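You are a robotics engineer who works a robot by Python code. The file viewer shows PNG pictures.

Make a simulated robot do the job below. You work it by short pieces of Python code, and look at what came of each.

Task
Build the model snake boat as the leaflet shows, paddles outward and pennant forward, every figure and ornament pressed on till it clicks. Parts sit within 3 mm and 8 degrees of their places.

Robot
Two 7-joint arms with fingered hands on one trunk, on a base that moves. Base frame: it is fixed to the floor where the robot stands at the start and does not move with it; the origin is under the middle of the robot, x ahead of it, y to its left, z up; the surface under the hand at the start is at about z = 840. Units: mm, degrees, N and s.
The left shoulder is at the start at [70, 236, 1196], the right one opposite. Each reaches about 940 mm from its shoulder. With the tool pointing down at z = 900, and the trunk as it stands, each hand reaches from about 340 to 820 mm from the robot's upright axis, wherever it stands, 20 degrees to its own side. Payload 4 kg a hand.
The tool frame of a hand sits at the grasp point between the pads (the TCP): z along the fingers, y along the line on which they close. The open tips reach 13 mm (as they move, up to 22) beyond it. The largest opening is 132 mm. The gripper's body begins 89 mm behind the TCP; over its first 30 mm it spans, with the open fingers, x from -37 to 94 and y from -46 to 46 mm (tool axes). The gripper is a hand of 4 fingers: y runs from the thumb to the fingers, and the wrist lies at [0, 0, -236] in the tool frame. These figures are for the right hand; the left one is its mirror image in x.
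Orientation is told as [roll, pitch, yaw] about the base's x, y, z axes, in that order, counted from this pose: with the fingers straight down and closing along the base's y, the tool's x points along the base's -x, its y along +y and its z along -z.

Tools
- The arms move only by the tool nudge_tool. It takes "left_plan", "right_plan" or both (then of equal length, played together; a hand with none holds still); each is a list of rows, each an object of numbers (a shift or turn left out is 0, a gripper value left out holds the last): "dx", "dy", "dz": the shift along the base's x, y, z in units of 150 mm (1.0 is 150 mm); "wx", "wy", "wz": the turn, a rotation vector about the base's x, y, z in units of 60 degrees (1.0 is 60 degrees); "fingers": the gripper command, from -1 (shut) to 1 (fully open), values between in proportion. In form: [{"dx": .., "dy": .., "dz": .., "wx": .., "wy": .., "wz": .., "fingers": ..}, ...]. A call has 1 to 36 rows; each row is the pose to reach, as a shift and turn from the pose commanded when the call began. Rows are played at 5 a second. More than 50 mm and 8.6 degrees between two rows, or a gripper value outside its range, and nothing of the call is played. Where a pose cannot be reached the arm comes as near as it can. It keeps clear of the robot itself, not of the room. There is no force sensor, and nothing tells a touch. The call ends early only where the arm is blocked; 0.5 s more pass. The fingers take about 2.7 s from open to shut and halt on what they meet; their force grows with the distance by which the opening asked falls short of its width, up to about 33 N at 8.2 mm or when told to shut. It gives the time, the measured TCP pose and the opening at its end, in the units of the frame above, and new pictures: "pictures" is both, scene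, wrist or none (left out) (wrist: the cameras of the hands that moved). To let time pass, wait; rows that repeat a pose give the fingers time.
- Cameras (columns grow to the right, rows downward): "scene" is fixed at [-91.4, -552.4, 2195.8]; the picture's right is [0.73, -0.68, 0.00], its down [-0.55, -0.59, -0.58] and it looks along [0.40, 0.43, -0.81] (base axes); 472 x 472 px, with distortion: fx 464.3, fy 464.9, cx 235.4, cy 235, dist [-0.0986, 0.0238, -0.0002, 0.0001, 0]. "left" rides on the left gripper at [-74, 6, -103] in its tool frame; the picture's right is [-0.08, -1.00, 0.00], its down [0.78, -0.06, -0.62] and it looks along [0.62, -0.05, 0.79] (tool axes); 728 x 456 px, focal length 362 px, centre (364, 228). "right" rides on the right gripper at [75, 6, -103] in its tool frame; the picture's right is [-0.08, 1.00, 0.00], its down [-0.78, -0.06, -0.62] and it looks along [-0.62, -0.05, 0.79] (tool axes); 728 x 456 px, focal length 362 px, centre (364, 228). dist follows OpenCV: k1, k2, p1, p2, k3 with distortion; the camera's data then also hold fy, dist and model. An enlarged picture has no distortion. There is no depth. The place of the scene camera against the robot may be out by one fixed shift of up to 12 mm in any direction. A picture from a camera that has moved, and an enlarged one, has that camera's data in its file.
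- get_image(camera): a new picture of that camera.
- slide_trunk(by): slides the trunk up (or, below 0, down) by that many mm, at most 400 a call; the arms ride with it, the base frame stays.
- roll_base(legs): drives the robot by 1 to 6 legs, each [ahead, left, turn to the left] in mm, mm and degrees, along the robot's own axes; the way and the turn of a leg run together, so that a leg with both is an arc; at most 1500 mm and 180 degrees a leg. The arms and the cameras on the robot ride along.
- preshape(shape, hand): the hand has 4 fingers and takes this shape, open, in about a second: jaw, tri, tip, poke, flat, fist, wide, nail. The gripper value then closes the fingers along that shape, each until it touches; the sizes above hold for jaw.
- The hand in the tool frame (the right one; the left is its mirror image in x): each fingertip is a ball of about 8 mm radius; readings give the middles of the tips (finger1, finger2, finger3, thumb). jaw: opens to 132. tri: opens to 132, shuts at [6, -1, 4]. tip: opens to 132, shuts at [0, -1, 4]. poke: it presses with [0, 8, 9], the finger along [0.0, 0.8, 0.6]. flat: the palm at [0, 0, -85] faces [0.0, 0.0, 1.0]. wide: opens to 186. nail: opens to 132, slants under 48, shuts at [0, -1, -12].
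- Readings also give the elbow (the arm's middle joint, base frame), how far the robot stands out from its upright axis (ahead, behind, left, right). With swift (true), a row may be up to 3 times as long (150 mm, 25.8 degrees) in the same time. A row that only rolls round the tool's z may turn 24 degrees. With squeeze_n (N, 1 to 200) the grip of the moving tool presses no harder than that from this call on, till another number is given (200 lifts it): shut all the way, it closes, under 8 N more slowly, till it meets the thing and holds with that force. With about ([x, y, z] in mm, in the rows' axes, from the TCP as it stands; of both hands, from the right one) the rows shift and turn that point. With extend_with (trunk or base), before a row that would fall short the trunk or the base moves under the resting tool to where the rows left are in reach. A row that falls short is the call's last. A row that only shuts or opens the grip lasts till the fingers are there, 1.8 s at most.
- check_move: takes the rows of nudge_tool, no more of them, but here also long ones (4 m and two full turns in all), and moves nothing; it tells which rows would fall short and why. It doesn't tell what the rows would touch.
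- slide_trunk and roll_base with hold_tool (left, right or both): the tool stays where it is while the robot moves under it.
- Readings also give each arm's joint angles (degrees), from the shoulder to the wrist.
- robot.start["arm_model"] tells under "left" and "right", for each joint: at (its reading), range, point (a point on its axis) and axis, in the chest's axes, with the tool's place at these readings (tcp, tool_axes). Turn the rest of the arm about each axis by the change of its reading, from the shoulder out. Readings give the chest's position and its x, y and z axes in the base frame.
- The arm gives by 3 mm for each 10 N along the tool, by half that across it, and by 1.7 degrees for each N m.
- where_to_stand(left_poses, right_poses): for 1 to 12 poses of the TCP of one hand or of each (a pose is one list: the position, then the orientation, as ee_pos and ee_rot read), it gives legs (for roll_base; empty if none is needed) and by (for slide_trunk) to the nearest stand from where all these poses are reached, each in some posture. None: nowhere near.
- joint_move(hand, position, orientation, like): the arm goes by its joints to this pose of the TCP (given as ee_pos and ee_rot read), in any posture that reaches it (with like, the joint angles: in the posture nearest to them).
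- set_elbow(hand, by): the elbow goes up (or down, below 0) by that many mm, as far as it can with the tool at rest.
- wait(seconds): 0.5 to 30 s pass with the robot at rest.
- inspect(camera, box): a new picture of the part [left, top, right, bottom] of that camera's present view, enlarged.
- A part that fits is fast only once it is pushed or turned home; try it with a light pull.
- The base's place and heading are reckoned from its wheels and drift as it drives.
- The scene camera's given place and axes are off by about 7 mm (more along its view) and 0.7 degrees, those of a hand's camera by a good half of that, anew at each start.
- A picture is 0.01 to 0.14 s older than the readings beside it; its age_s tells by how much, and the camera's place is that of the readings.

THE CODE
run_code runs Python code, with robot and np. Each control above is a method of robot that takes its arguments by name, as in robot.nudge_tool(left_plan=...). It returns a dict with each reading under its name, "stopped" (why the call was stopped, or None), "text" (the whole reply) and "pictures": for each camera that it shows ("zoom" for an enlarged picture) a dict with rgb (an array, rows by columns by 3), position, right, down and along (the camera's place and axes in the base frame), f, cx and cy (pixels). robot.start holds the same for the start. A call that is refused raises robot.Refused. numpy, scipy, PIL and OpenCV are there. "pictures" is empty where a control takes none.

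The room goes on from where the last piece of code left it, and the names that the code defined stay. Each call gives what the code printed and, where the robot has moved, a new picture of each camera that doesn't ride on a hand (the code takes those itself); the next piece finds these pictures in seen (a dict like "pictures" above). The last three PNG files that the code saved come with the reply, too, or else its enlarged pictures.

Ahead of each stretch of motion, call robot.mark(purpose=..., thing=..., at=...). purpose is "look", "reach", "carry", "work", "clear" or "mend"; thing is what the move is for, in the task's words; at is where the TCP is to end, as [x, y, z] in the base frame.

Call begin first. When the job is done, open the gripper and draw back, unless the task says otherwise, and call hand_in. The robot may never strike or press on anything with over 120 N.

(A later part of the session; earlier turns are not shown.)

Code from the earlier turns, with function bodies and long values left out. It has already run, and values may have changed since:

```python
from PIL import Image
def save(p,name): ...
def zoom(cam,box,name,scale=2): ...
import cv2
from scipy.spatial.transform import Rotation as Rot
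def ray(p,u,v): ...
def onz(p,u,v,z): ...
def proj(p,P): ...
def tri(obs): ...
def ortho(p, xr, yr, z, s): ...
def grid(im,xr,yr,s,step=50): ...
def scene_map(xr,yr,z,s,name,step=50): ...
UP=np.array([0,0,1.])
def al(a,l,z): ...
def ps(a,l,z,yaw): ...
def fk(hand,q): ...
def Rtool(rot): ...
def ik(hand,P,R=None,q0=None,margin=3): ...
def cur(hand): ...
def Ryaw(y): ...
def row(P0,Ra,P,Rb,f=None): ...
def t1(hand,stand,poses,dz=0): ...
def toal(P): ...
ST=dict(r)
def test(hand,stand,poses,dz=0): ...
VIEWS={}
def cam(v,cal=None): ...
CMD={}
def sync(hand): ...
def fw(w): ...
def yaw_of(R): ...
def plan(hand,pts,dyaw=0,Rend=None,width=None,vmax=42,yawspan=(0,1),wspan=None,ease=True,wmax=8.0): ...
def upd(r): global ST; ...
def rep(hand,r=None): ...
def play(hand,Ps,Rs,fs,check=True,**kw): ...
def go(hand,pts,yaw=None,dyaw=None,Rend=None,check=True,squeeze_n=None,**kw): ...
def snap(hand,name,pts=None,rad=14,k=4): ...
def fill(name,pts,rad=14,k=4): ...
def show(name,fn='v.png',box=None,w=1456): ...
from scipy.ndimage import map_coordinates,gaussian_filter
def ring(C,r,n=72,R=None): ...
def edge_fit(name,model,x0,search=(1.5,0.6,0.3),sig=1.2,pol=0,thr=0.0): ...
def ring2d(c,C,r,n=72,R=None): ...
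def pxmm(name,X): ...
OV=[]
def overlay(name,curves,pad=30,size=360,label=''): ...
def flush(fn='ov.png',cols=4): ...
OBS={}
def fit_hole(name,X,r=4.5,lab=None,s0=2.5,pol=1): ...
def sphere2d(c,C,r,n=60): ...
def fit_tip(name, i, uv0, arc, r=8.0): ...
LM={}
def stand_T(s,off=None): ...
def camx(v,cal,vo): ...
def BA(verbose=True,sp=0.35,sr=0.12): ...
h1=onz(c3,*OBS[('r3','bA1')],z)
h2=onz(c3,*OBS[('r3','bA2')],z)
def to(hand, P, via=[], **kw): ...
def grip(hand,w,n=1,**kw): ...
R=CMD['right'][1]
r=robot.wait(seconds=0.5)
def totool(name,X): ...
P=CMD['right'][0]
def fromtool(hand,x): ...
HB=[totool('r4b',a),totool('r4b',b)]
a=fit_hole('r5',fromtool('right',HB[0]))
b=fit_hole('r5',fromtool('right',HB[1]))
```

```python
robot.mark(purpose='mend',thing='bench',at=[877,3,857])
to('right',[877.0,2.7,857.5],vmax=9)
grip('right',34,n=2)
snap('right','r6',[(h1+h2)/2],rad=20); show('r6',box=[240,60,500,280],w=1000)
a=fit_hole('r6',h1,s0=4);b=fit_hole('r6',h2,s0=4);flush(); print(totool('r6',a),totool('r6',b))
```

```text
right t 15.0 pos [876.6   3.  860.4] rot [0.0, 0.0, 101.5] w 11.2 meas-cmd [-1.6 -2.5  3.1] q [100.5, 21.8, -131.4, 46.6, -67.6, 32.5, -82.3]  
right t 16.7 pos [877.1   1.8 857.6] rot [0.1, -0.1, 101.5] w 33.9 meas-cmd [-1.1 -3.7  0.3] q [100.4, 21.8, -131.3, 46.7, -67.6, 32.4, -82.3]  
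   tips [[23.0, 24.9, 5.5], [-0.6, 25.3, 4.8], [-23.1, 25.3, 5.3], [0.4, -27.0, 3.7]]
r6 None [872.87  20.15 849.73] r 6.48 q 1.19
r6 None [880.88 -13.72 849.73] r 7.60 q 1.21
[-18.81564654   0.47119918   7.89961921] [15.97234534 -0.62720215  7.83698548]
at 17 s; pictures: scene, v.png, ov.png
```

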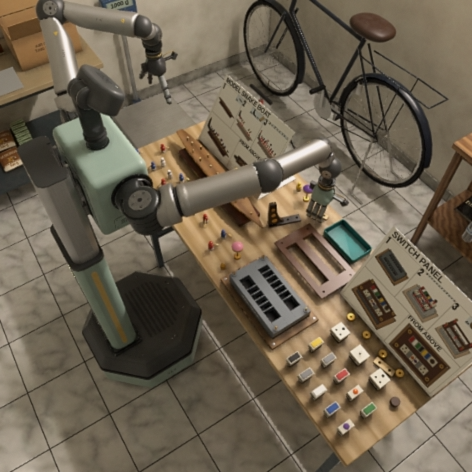

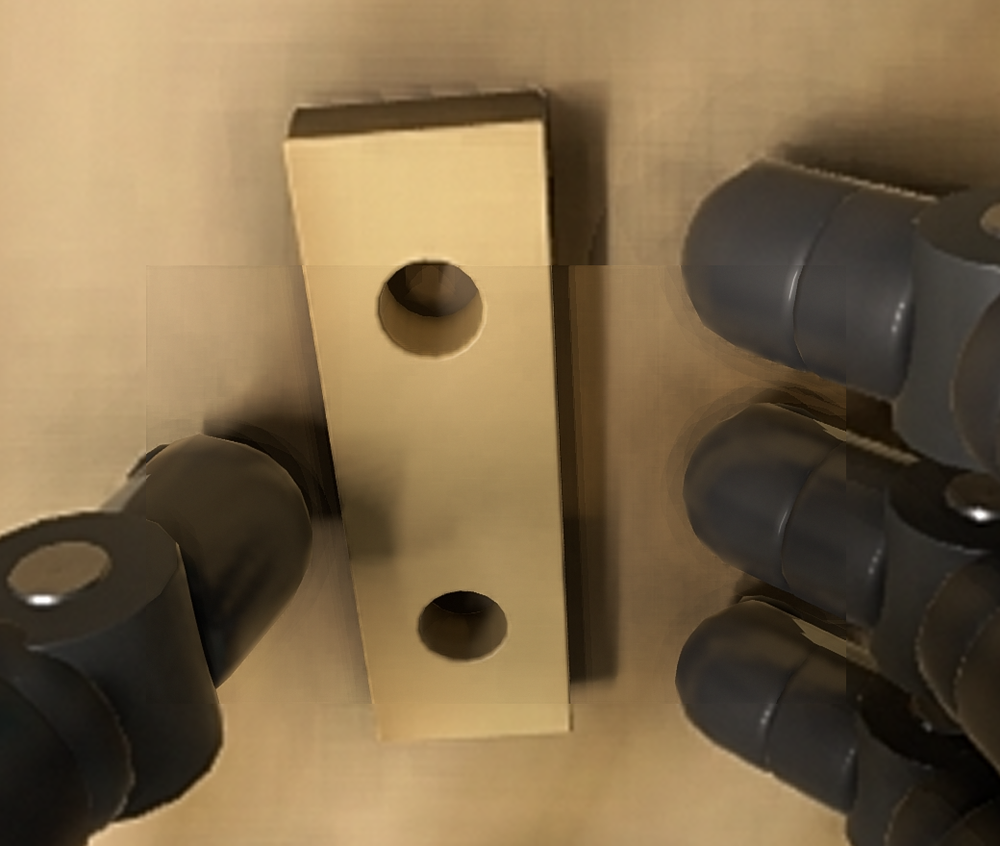

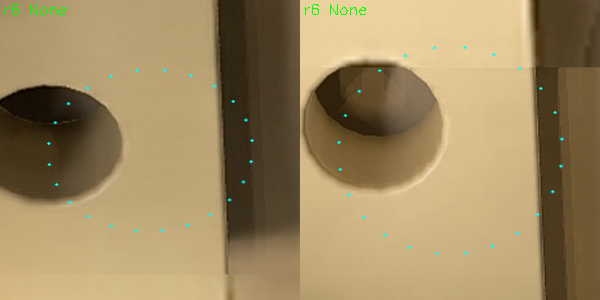

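```python
def coarse(name,model,x0,span,step,pol=0,sig=2.0):
    v=VIEWS[name]; x0=np.array(x0,float); p,n=model(x0)
    J=np.stack([(model(x0+np.eye(len(x0))[i]*0.5)[0]-p)*2 for i in range(2)],-1)
    m=int(np.abs(J).max()*span*2)+20; u0,v0=np.maximum(p.min(0)-m,0).astype(int); u1,v1=(p.max(0)+m).astype(int)
    sub=gaussian_filter(np.sqrt(v['rgb'][v0:v1,u0:u1].astype(float)+4),(sig,sig,0)); gy,gx=np.gradient(sub,axis=(0,1))
    g=np.arange(-span,span+1e-6,step); D=np.stack(np.meshgrid(g,g),-1).reshape(-1,2)
    q=p[None]+np.einsum('nij,dj->dni',J,D); iu=np.clip(np.round(q[...,0]-u0).astype(int),0,sub.shape[1]-1); iv=np.clip(np.round(q[...,1]-v0).astype(int),0,sub.shape[0]-1)
    G=gx[iv,iu]*n[None,:,0,None]+gy[iv,iu]*n[None,:,1,None]
    G=np.linalg.norm(G,axis=2) if pol==0 else np.maximum(pol*G.mean(2),0)
    sc=np.sqrt(G+1e-4).mean(1); x=x0.copy(); x[:2]+=D[sc.argmax()]; return x
def fit_hole(name,X,r=4.67,lab=None,span=6,pol=1,quiet=False):
    c=cam(name); k=pxmm(name,X)
    m=lambda x:ring2d(c,[x[0],x[1],X[2]],x[2],48)
    x=coarse(name,m,[X[0],X[1],r],span,max(0.2,span/30),pol)
    x,q,e=edge_fit(name,m,x,search=(max(0.6*k,3),max(0.35*k,2)),pol=pol)
    P=np.array([x[0],x[1],X[2]]); overlay(name,[m(x)[0][::2]],label=str(lab),size=240)
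    if lab: OBS[(name,lab)]=proj(c,P)
    if not quiet: print(name,lab,P.round(2),'r %.2f q %.2f'%(x[2],q))
    return P
a=fit_hole('r6',h1,span=8);b=fit_hole('r6',h2,span=8);flush()
yw=np.degrees(np.arctan2(*(a-b)[1::-1])); print(yw,totool('r6',a),totool('r6',b))
Rx=lambda d:Rot.from_euler('x',d,degrees=True).as_matrix()
Ry=lambda d:Rot.from_euler('y',d,degrees=True).as_matrix()
Rz=lambda d:Rot.from_euler('z',d,degrees=True).as_matrix()
Rg=Ryaw(yw+0.3)@Rx(-2.7)
C=(a+b)/2; C[2]=852.2
to('right',C+Ryaw(yw)@[0,0.8,0],Rend=Rg,vmax=4,width=30)
grip('right',0,n=5,squeeze_n=6)
snap('right','r7',[(a+b)/2],rad=20); show('r7',box=[240,60,500,280],w=1000)
```

```text
r6 None [879.39  20.27 849.73] r 4.66 q 0.18
r6 None [886.32 -15.07 849.73] r 4.70 q 0.40
101.09734127950136 [-17.62502642  -5.93496341   7.88636031] [18.38264231 -5.68179772  7.82395677]
right t 17.6 pos [883.8   3.9 854.7] rot [2.8, -0.1, 101.5] w 29.6 meas-cmd [ 0.6 -2.3  2.8] q [97.3, 14.3, -138.6, 34.5, -69.0, 42.2, -86.0]  
right t 19.1 pos [883.8   4.7 855.8] rot [2.6, -0.3, 101.5] w 19.1 meas-cmd [ 0.6 -1.5  3.9] q [97.4, 14.4, -138.5, 34.6, -69.0, 42.0, -86.0]  
   tips [[22.6, 16.0, 4.6], [-0.5, 16.6, 4.9], [-22.8, 15.8, 4.8], [-0.1, -18.8, 3.3]]
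at 19 s; pictures: scene, ov.png, v.png
```

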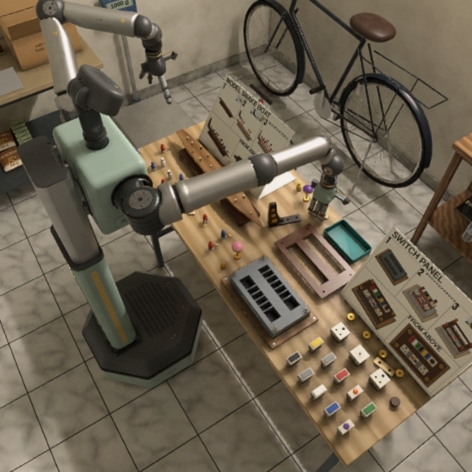

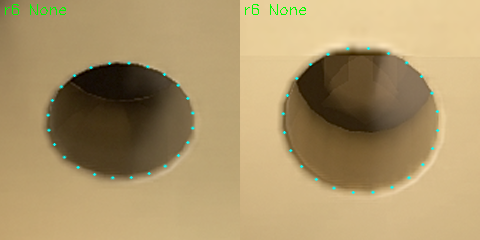

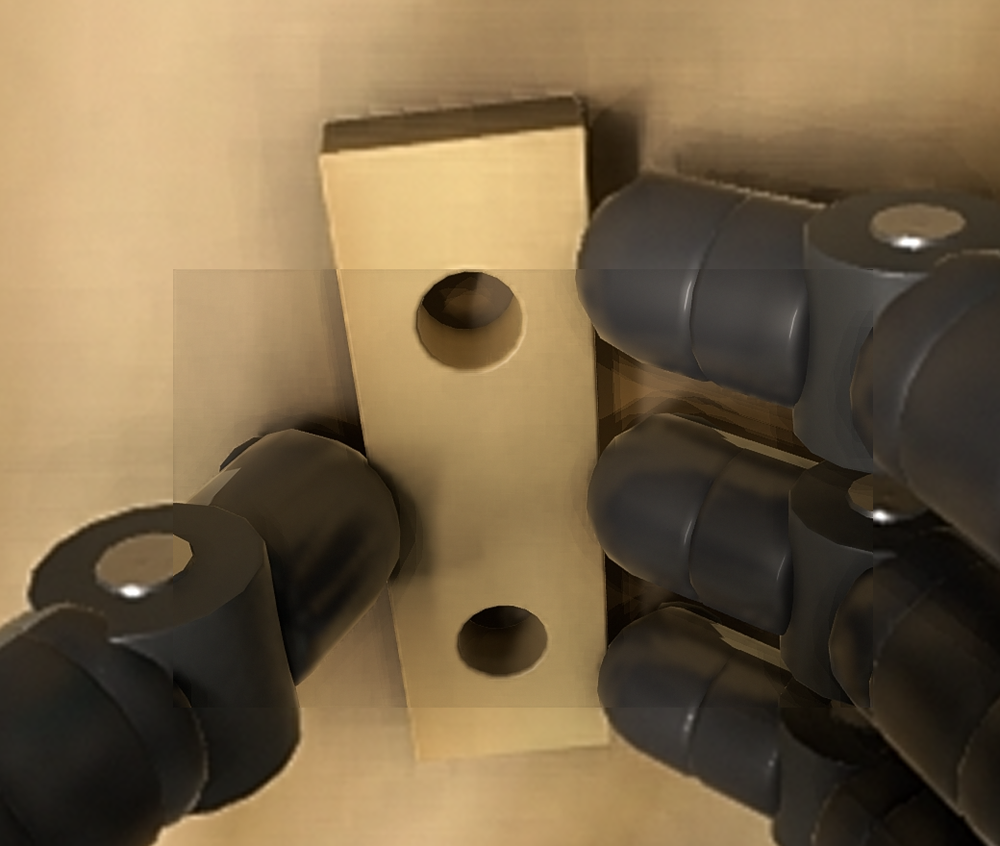

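```python
def pair(name,A_,B_,d=36.0,labs=(None,None),span=6):
    c=cam(name); a=fit_hole(name,A_,lab=labs[0],span=span,quiet=True); b=fit_hole(name,B_,lab=labs[1],span=span,quiet=True)
    ra,rb=a-c['position'],b-c['position']; rb=rb*ra[2]/rb[2]; s=d/np.linalg.norm(ra-rb)
    return c['position']+ra*s,c['position']+rb*s
for n,(p,q) in dict(r2=(h1,h2),r3=(h1,h2),r4=(h1,h2),r4b=(h1,h2),r6=(a,b),r7=(a,b)).items():
    x,y=pair(n,p,q); print(n,VIEWS[n]['P'],x.round(2),y.round(2),totool(n,x).round(2),totool(n,y).round(2))
flush(cols=6)
zoom('scene',[300,185,340,225],'z1.png')
```

```text
r2 [868.7   9.8 950.1] [876.16  20.12 850.85] [883.3  -15.16 850.85] [-8.6  -9.93 99.2 ] [ 27.39 -10.45  99.13]
r3 [878.9   1.  871.8] [874.32  20.22 849.73] [881.37 -15.08 849.73] [-19.67   0.58  22.14] [16.32  0.71 22.02]
r4 [876.8   2.8 853.6] [874.36  18.51 849.81] [881.43 -16.78 849.81] [-15.87  -0.74   3.85] [20.13 -0.64  3.72]
r4b [876.7   2.7 854.1] [874.8   18.7  849.74] [881.3  -16.71 849.74] [-16.04  -1.34   4.41] [19.95 -0.65  4.28]
r6 [877.1   1.8 857.6] [879.39  20.23 849.78] [886.31 -15.09 849.78] [-17.59  -5.94   7.84] [18.41 -5.67  7.77]
r7 [883.8   4.7 855.8] [882.51  21.29 849.26] [890.1  -13.9  849.26] [-16.48  -2.34   6.53] [19.52 -2.75  6.32]
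z1.png 11.65 times; it has an f, cx and cy of its own (472, 472, 3) {'position': array([ -91.4, -552.4, 2195.8]), 'right': array([ 0.7328, -0.6805,  0.    ]), 'down': array([-0.5519, -0.5944, -0.5849]), 'along': array([ 0.398 ,  0.4286, -0.8111]), 'f': 5408.2, 'cx': -753.5, 'cy': 586.9, 'age_s': 0.091}
at 19 s; pictures: ov.png, z1.png
```

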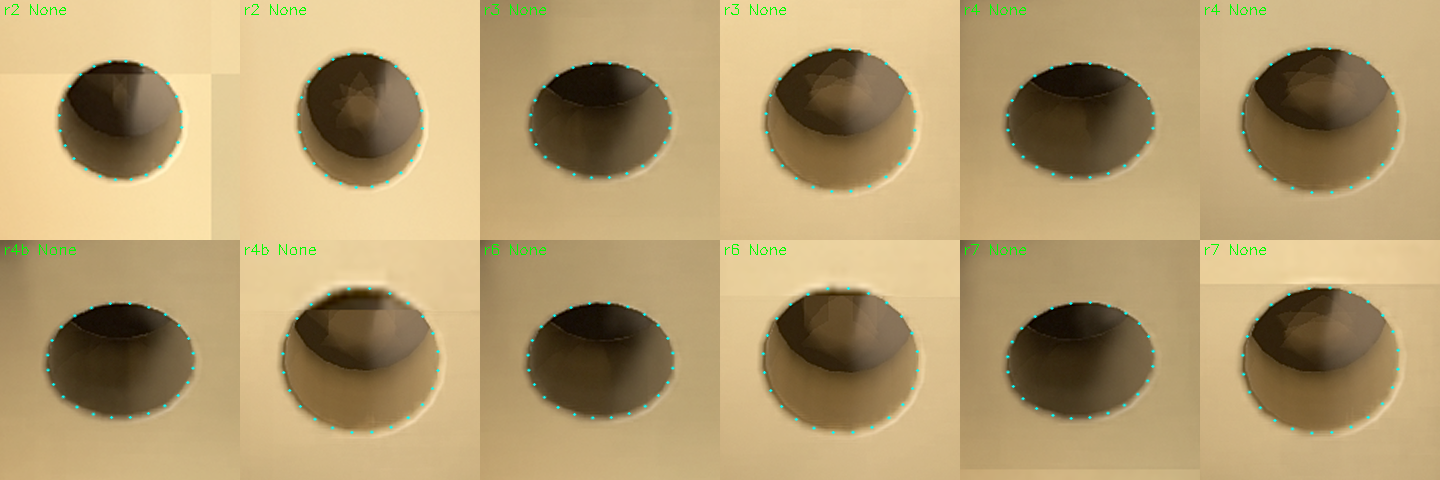

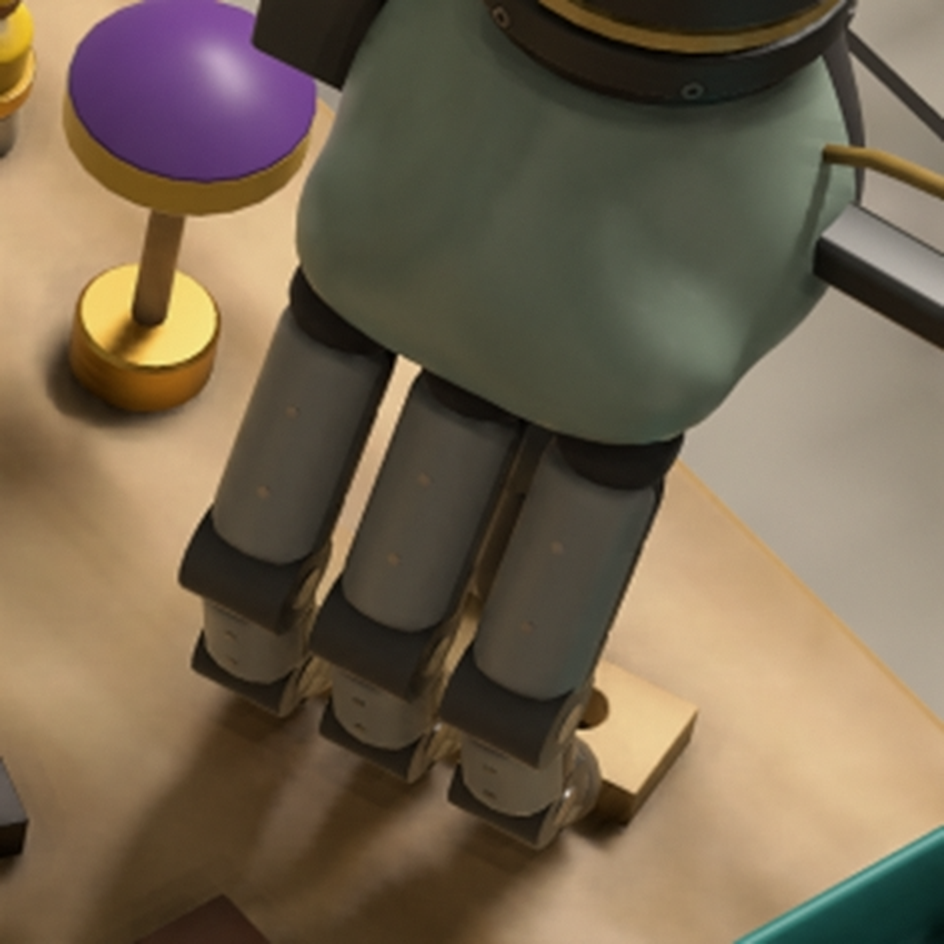

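```python
bc=(x+y)/2; byaw=np.degrees(np.arctan2(*(x-y)[1::-1])); print(bc,byaw); bA=[x.copy(),y.copy()]
robot.mark(purpose='mend',thing='bench',at=[885,4,935])
P,R=CMD['right']
play('right',[P+[0,0,3.5]]*2,[R]*2,[fw(36)]*2,check=False)
go('right',[[884,4,890],[884,4,935]],yaw=byaw-180,dyaw=-180,yawspan=(0.15,1))
r=robot.preshape(shape='nail',hand='right'); upd(r); rep('right'); print(ST['right_fingertips'])
snap('right','r8',bA,rad=20); show('r8')
```

```text
[886.30230153   3.69636332 849.25816997] 102.17511262372383
right t 20.6 pos [880.9   3.5 856.3] rot [3.0, -0.1, 101.5] w 37.7 meas-cmd [-2.3 -2.7  0.9] q [97.7, 14.8, -138.1, 35.6, -69.4, 41.4, -85.9]  
right t 26.8 pos [882.7   2.5 933.9] rot [-0.1, -0.1, -77.7] w 36.0 meas-cmd [-1.3 -1.5 -1.1] q [105.7, 19.5, -129.3, 41.1, -78.3, 34.9, 89.3]  
right t 27.7 pos [882.6   2.4 934.1] rot [-0.1, -0.1, -77.7] w 131.2 meas-cmd [-1.4 -1.6 -0.9] q [105.7, 19.5, -129.3, 41.1, -78.3, 34.9, 89.2]  
[[23.2, 94.2, -5.5], [-0.5, 72.9, 5.0], [-22.5, 95.9, -7.4], [-0.2, -71.5, 5.0]]
at 28 s; pictures: scene, v.png
```

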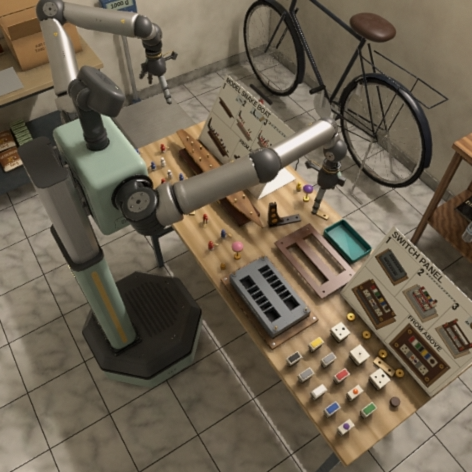

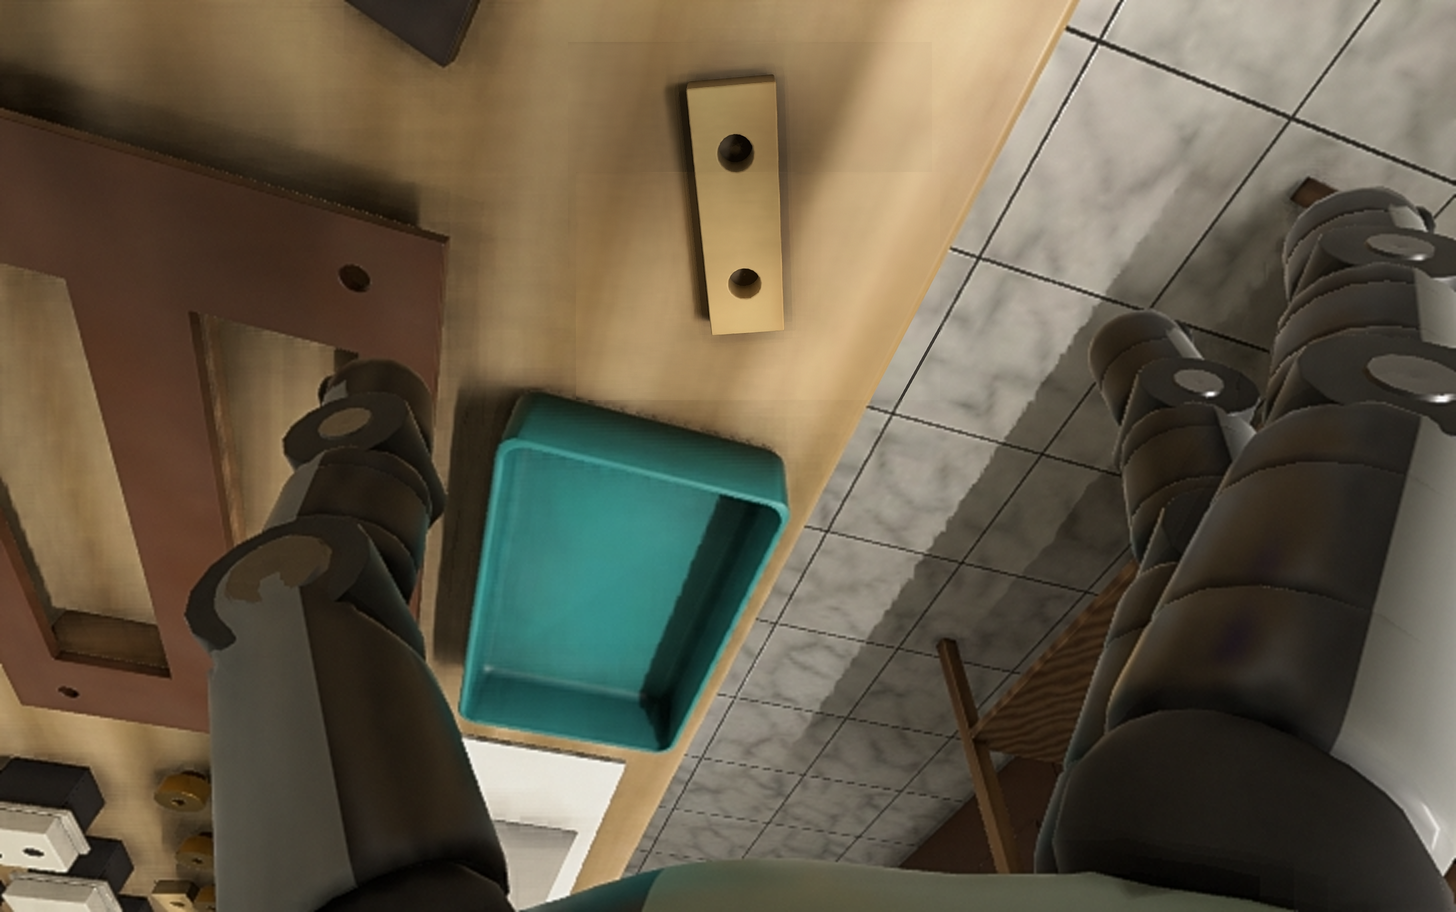

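```python
x,y=pair('r8',*bA); print(x.round(2),y.round(2))
Fh=tri([(cam('r2'),1075*2,150*2),(cam('r8'),354*2,278*2)]); print(Fh)
fill('r8',[Fh[0]],8)
fit_hole('r2',Fh[0],r=4,lab='fh',span=3,pol=0);fit_hole('r8',Fh[0],r=4,lab='fh',span=3,pol=0); flush()
BA()
x,y=pair('r8',*bA); print(x.round(2),y.round(2)); bA=[x,y]; bc=(x+y)/2; byaw=np.degrees(np.arctan2(*(y-x)[1::-1]))
to('right',[bc[0],bc[1],872],yaw=byaw,width=32,vmax=7)
print(ST['right_fingertips'])
snap('right','r9',bA,rad=20); show('r9')
```

```text
[878.11  22.06 849.88] [885.55 -13.16 849.88]
(array([781.9387095 , -18.44110581, 863.4689818 ]), [np.float64(0.555515152168369), np.float64(0.5555151521682795)])
r2 fh [782.13 -18.19 863.47] r 3.94 q 0.27
r8 fh [781.37 -18.69 863.47] r 3.89 q 0.30
right rot [ 0.02 -0.05  0.32] t [-2.94  5.76 -3.8 ] sd [0.21 0.15 0.24] [0.64 0.68 0.86]
left rot [0. 0. 0.] t [0. 0. 0.] sd [0.5 0.5 0.5] [4. 4. 4.]
rms px 0.51 bad []
   r1 [-0.03  0.03 -0.03] [-0.04 -0.05 -0.02]
   r2 [-0.    0.11 -0.04] [-0.72 -0.06 -0.03]
   r3 [ 0.01 -0.03  0.  ] [0.86 0.11 0.04]
   r8 [-0.  0. -0.] [-0.02 -0.    0.01]
   bA1 [875.25  20.34 849.8 ] [0.37 0.59 1.11] 3
   bA2 [882.35 -14.97 849.79] [0.37 0.58 1.16] 2
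   singer [913.77 142.75 881.91] [0.7 0.8 1.1] 2
   umb [897.67  88.11 851.27] [0.51 0.75 1.19] 2
   bAc1 [861.52  34.24 849.85] [0.41 0.64 1.12] 2
   bAc2 [882.75  38.13 849.74] [0.41 0.66 1.13] 2
   fh [781.59 -18.39 864.21] [0.81 0.46 1.36] 2
tips [ -3.  -3.   3.   1.  -0. -11.   3.   8.   4.  -5.   2.  14.]
[878.03  22.1  849.96] [885.48 -13.13 849.96]
right t 30.5 pos [881.1   3.6 873.3] rot [-0.1, -0.1, -78.2] w 33.5 meas-cmd [-2.1 -2.5  0.4] q [99.8, 21.0, -126.1, 42.4, -73.7, 29.8, 92.5]  
[[24.1, 103.5, -12.9], [-0.5, 23.6, -11.4], [-22.6, 102.3, -11.5], [-0.5, -26.2, -13.4]]
at 31 s; pictures: scene, ov.png, v.png
```

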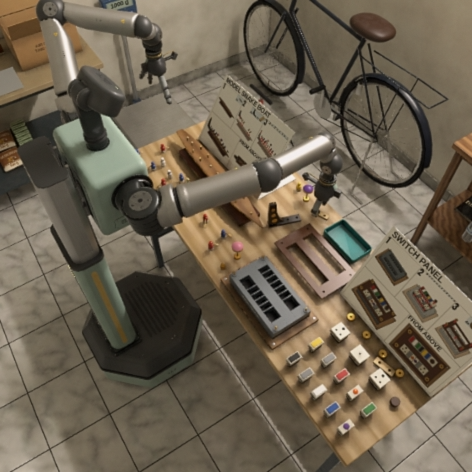

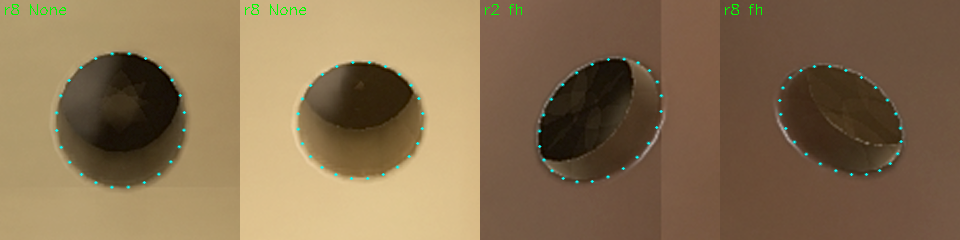

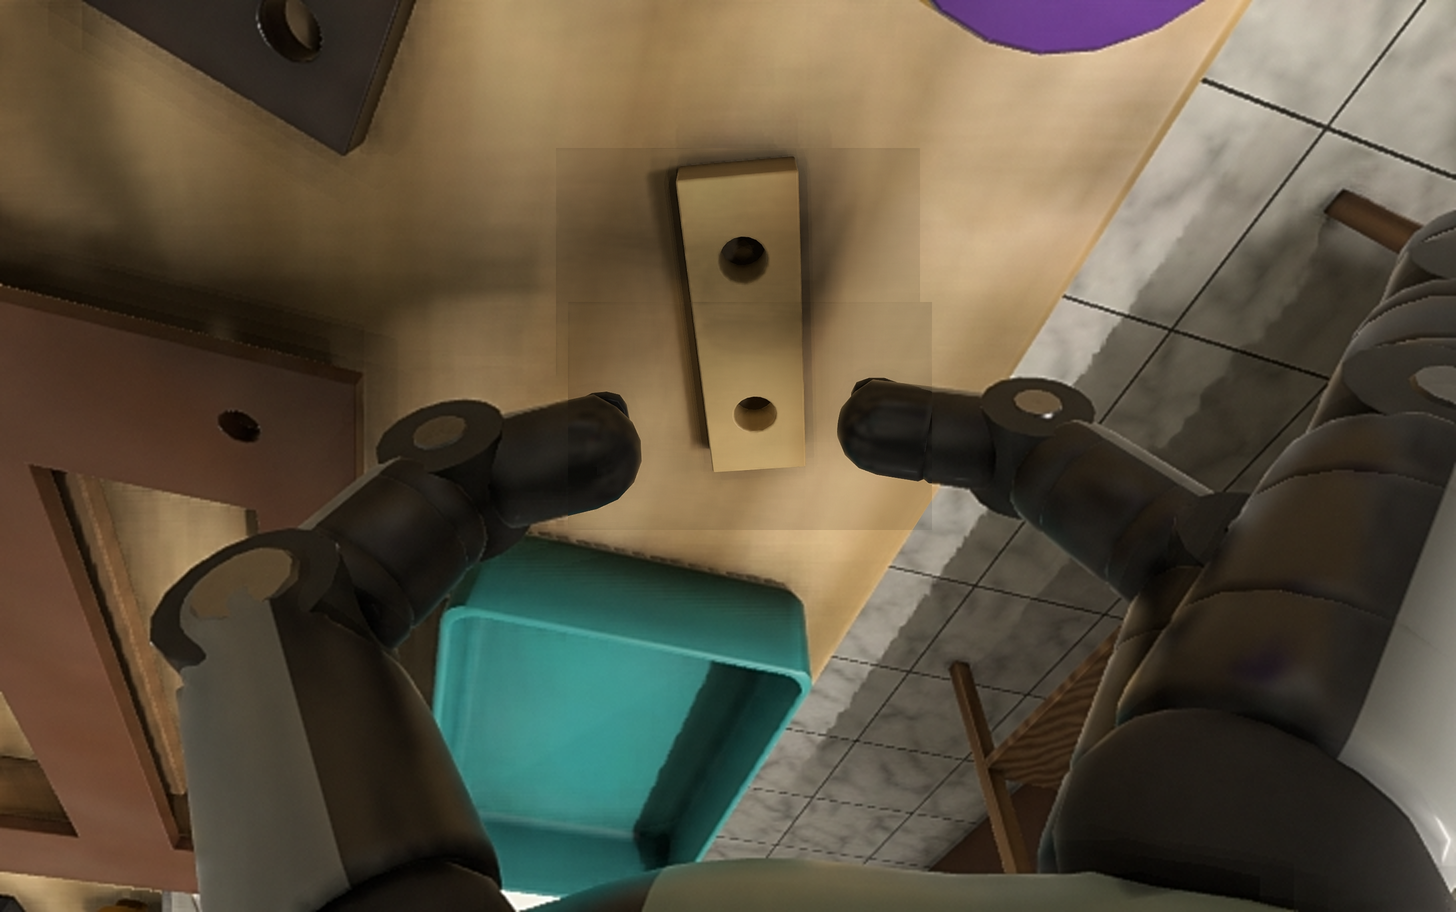

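```python
def side(name,X,z0,z1,half=30,s=8):
    c=cam(name); d=np.array(X,float)-c['position']; d[2]=0; d/=np.linalg.norm(d); e=np.array([d[1],-d[0],0])
    U,Z=np.meshgrid(np.arange(-half,half,1/s),np.arange(z1,z0,-1/s))
    P=np.array([X[0],X[1],0])+U[...,None]*e+Z[...,None]*UP
    uv=proj(c,P.reshape(-1,3)).reshape(U.shape+(2,)).astype(np.float32); im=cv2.remap(c['rgb'],uv[...,0],uv[...,1],cv2.INTER_CUBIC)
    im=(255*(im/255.)**0.75).astype(np.uint8); ov=im.copy()
    for z in range(int(z0//5+1)*5,int(z1),5): cv2.line(ov,(0,int((z1-z)*s)),(im.shape[1],int((z1-z)*s)),(0,255,255),1)
    for u in range(-half//5*5,half,5): cv2.line(ov,(int((u+half)*s),0),(int((u+half)*s),im.shape[0]),(0,255,255),1)
    im=cv2.addWeighted(im,.75,ov,.25,0)
    for z in range(int(z0//10+1)*10,int(z1),10): cv2.putText(im,str(z),(1,int((z1-z)*s)),0,0.45,(255,255,0),1)
    return im
Image.fromarray(np.hstack([side(n,LM['umb'],820,940) for n in ['r1','r2','r3']])).save('v.png')
x,y=pair('r9',*bA); print(x.round(2),y.round(2)); OV.clear()
```

```text
[878.77  22.13 848.61] [886.29 -13.08 848.61]
at 31 s; pictures: v.png
```

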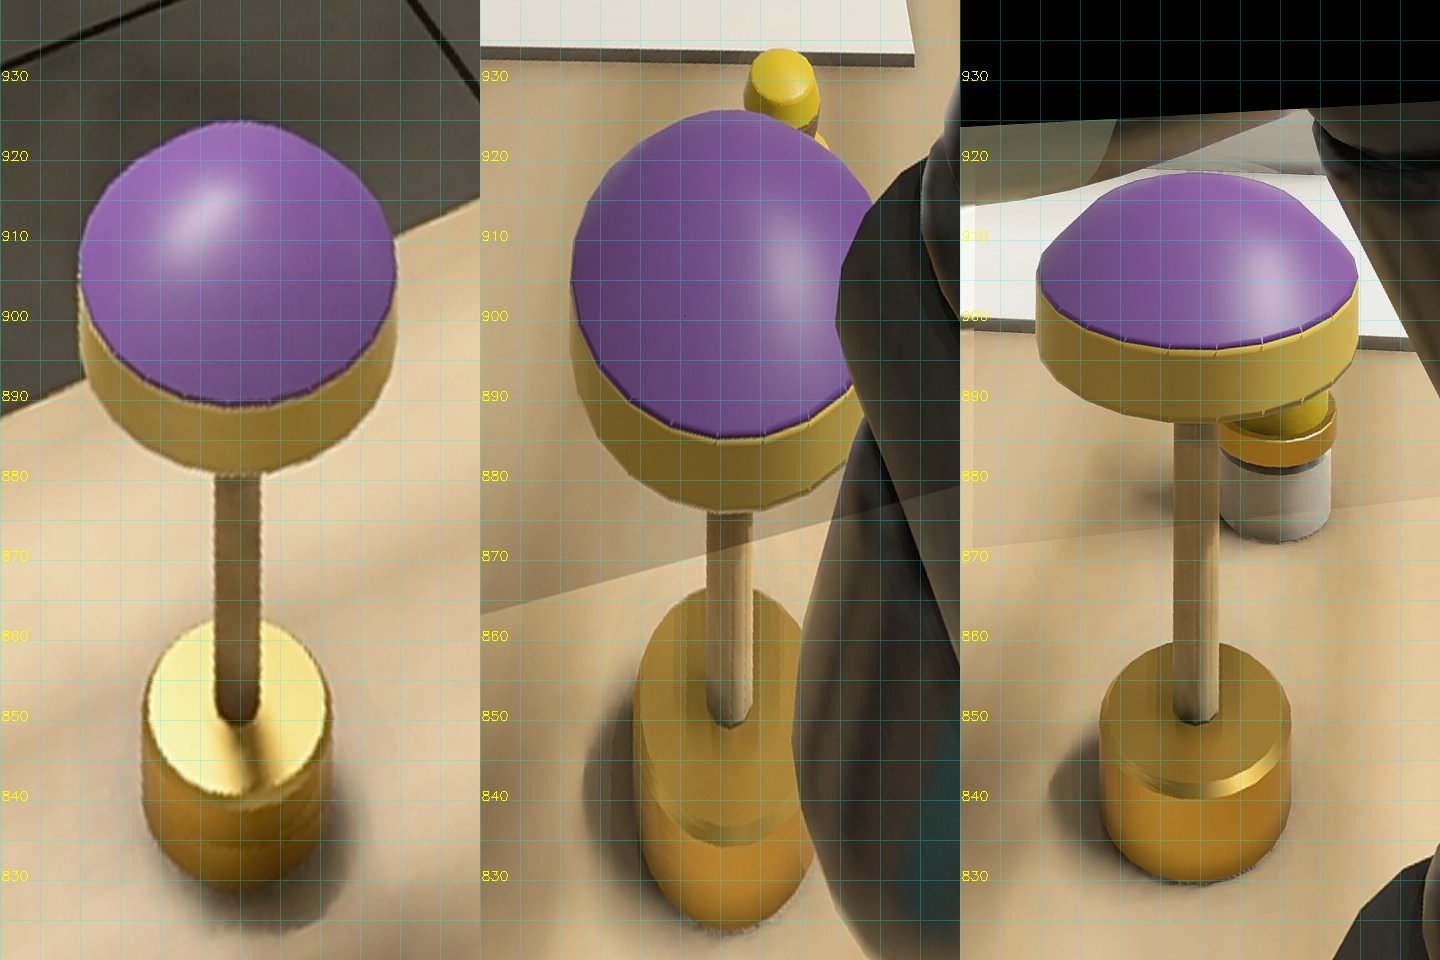

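```python
bA=[x,y]; bc=(x+y)/2; R=CMD['right'][1]
to('right',np.r_[bc[:2],838.6]+R@[0,1.3,0],vmax=8); print(ST['right_fingertips'])
snap('right','r10',[bc],rad=20); show('r10',box=[240,90,500,310],w=1000)
x,y=pair('r10',*bA); print(totool('r10',x).round(2),totool('r10',y).round(2),x.round(2)); OV.clear()
```

```text
right t 32.4 pos [884.    5.5 838.8] rot [-0.1, -0.1, -78.3] w 33.3 meas-cmd [-1.9 -1.8  0.6] q [95.7, 19.5, -126.3, 38.9, -71.0, 29.6, 92.4]  
[[24.1, 103.5, -12.9], [-0.5, 23.6, -11.4], [-22.6, 102.3, -11.5], [-0.5, -26.2, -13.4]]
[17.52 -1.18 -9.75] [-18.48  -1.04  -9.69] [879.3   22.44 848.53]
at 32 s; pictures: scene, v.png
```

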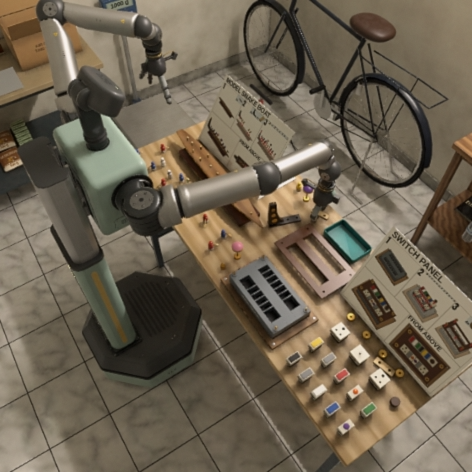

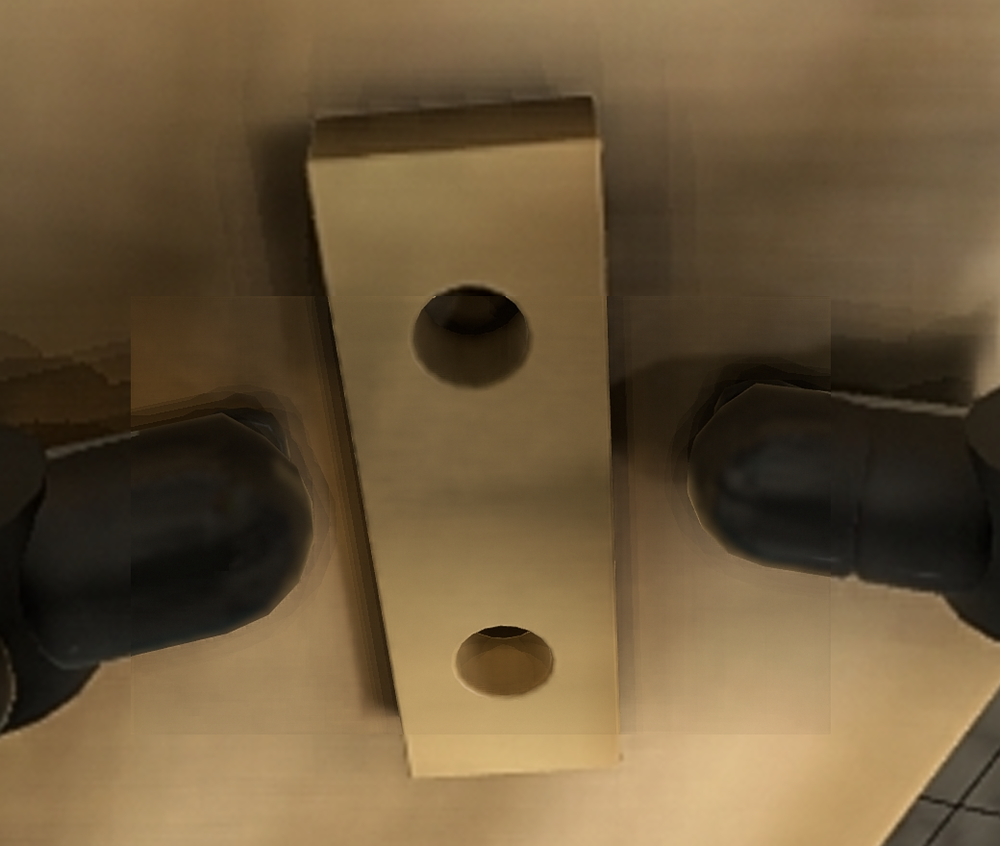

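```python
P,R=CMD['right']
go('right',[P+[0,0,-2.5]]); print(ST['right_fingertips'])
```

```text
right t 32.8 pos [884.4   4.8 837.2] rot [0.0, -0.1, -78.3] w 33.1 meas-cmd [-1.5 -2.5  1.5] q [95.5, 19.5, -126.3, 38.7, -70.9, 29.6, 92.4]  
[[24.1, 103.5, -12.9], [-0.5, 23.6, -11.4], [-22.6, 102.3, -11.5], [-0.5, -26.2, -13.4]]
at 33 s; pictures: scene
```

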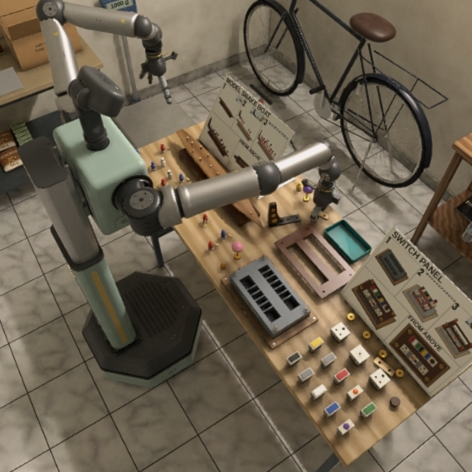

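```python
grip('right',0,n=5,squeeze_n=5)
snap('right','r11',[bc],rad=20); show('r11',box=[240,90,500,310],w=1000)
x,y=pair('r11',*bA); print(totool('r11',x).round(2),totool('r11',y).round(2),x.round(2)); OV.clear()
```

```text
right t 34.3 pos [885.4   5.9 835.7] rot [-0.1, -0.1, -78.2] w 18.8 meas-cmd [-0.5 -1.4  0. ] q [95.4, 19.4, -126.4, 38.6, -70.9, 29.7, 92.3]  
   tips [[22.9, 96.3, -7.1], [-1.3, 14.7, -11.6], [-23.7, 95.6, -6.5], [0.2, -21.4, -12.7]]
[ 17.52  -3.3  -14.05] [-18.48  -3.11 -13.99] [878.61  22.4  849.72]
at 34 s; pictures: scene, v.png
```

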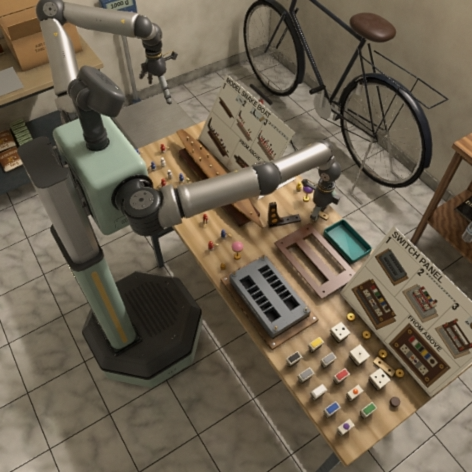

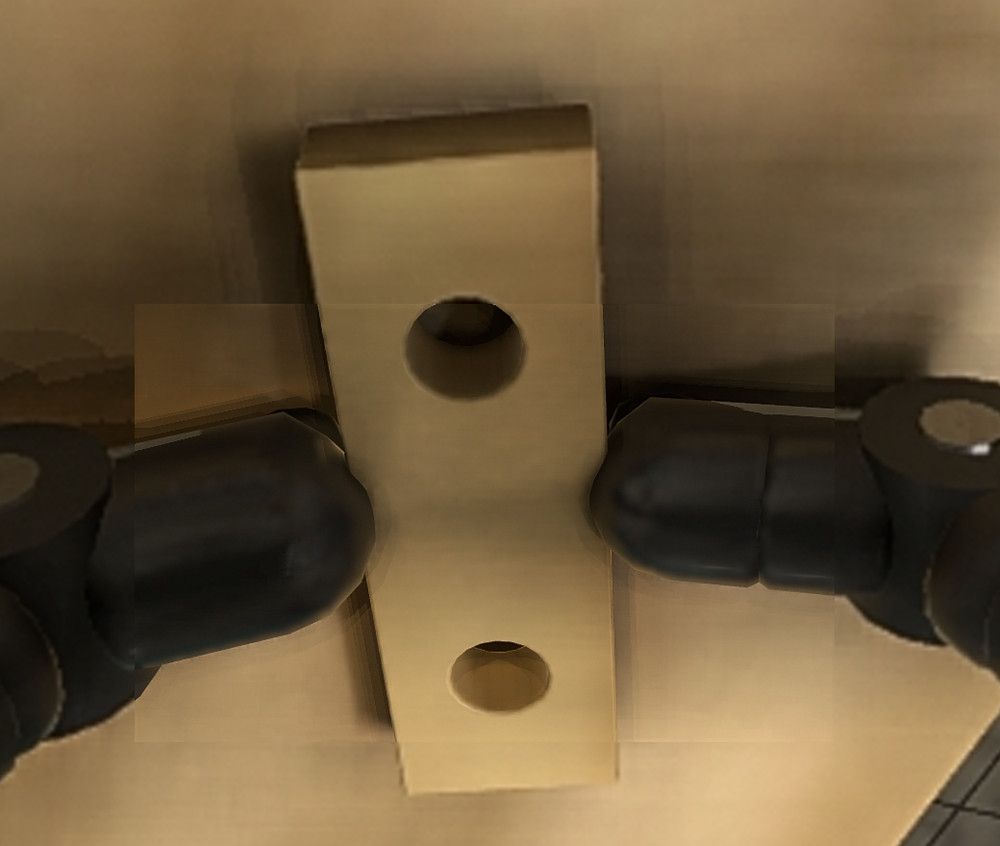

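```python
robot.mark(purpose='carry',thing='bench',at=[672,262,885])
HB=[totool('r11',x),totool('r11',y)]
P=CMD['right'][0]
go('right',[P+[0,0,32]],vmax=8.1,ease=False); print(ST['right_fingertips'])
snap('right','r12',[fromtool('right',h) for h in HB],rad=12); show('r12',box=[240,90,500,310],w=1000)
x,y=pair('r12',*[fromtool('right',h) for h in HB]); print(totool('r12',x).round(2),totool('r12',y).round(2)); OV.clear()
```

```text
right t 35.5 pos [884.4   5.8 868.2] rot [-0.1, -0.2, -78.2] w 18.0 meas-cmd [-1.5 -1.5  0.5] q [98.6, 20.1, -125.7, 40.1, -73.9, 29.8, 91.4]  
[[22.9, 84.0, 0.6], [0.2, 15.1, -11.7], [-23.0, 86.0, -0.5], [0.2, -21.4, -12.7]]
[ 15.78  -3.83 -12.38] [-20.22  -3.73 -12.25]
at 36 s; pictures: scene, v.png
```

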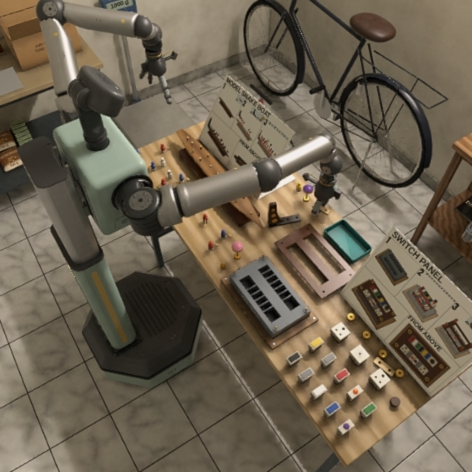

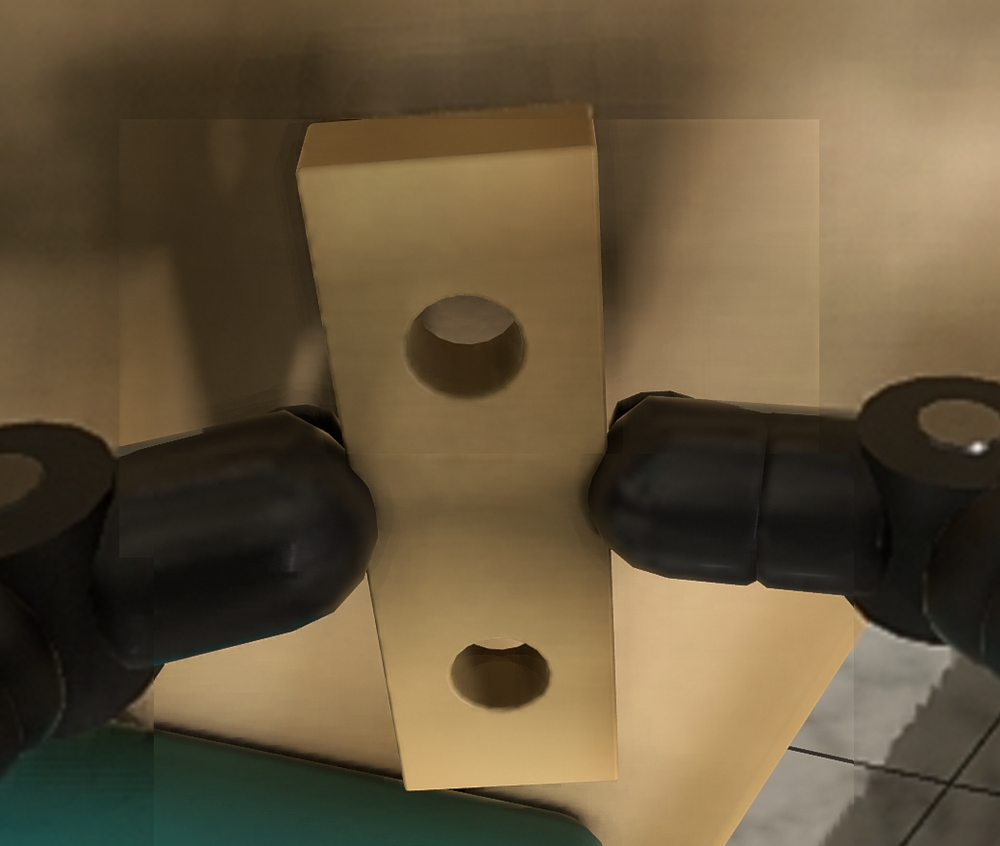

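```python
c1=cam('r1')
pp={'pen':(414,226),'b4n':(548,187),'b4f':(563,258),'b3n':(661,181),'b3f':(670,252),'pur':(766,205),'sin':(866,200),'pin':(966,193),'b2n':(1083,155),'b2f':(1066,230),'b1n':(1204,148),'s2':(1277,182),'s1':(1352,177)}
for z in [890,900,910]:
    print(z,[round(np.linalg.norm(onz(c1,*np.array(pp[a])*2,z)-onz(c1,*np.array(pp[b])*2,z)),2) for a,b in [('b4n','b4f'),('b3n','b3f'),('b2n','b2f'),('s1','s2'),('b4n','b3n')]])
cl=cam('l1'); lp={'s1':(510,11),'s2':(556,17),'b1n':(597,50),'b2n':(664,60)}
for k in lp: print(k,tri([(c1,*np.array(pp[k])*2),(cl,*np.array(lp[k])*4)]))
Image.fromarray(np.hstack([side('r1',onz(c1,*np.array(pp[k])*2,900),860,920,half=12,s=14) for k in ['b4f','b2f','s1','pen']])).save('v.png')
```

```text
890 [np.float64(38.21), np.float64(37.84), np.float64(38.33), np.float64(37.07), np.float64(58.38)]
900 [np.float64(37.21), np.float64(36.84), np.float64(37.31), np.float64(36.09), np.float64(56.84)]
910 [np.float64(36.2), np.float64(35.84), np.float64(36.3), np.float64(35.11), np.float64(55.3)]
s1 (array([741.03266373, 605.97243127, 913.17288585]), [np.float64(2.468793084159871), np.float64(2.468793084159867)])
s2 (array([735.20184306, 572.36643766, 912.3145269 ]), [np.float64(2.9401633396269737), np.float64(2.940163339626862)])
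b1n (array([710.88270462, 536.15103738, 911.54509554]), [np.float64(2.846712971392364), np.float64(2.846712971392486)])
b2n (array([700.48735019, 481.92255235, 910.56592539]), [np.float64(3.78092947959572), np.float64(3.780929479595803)])
at 36 s; pictures: v.png
```

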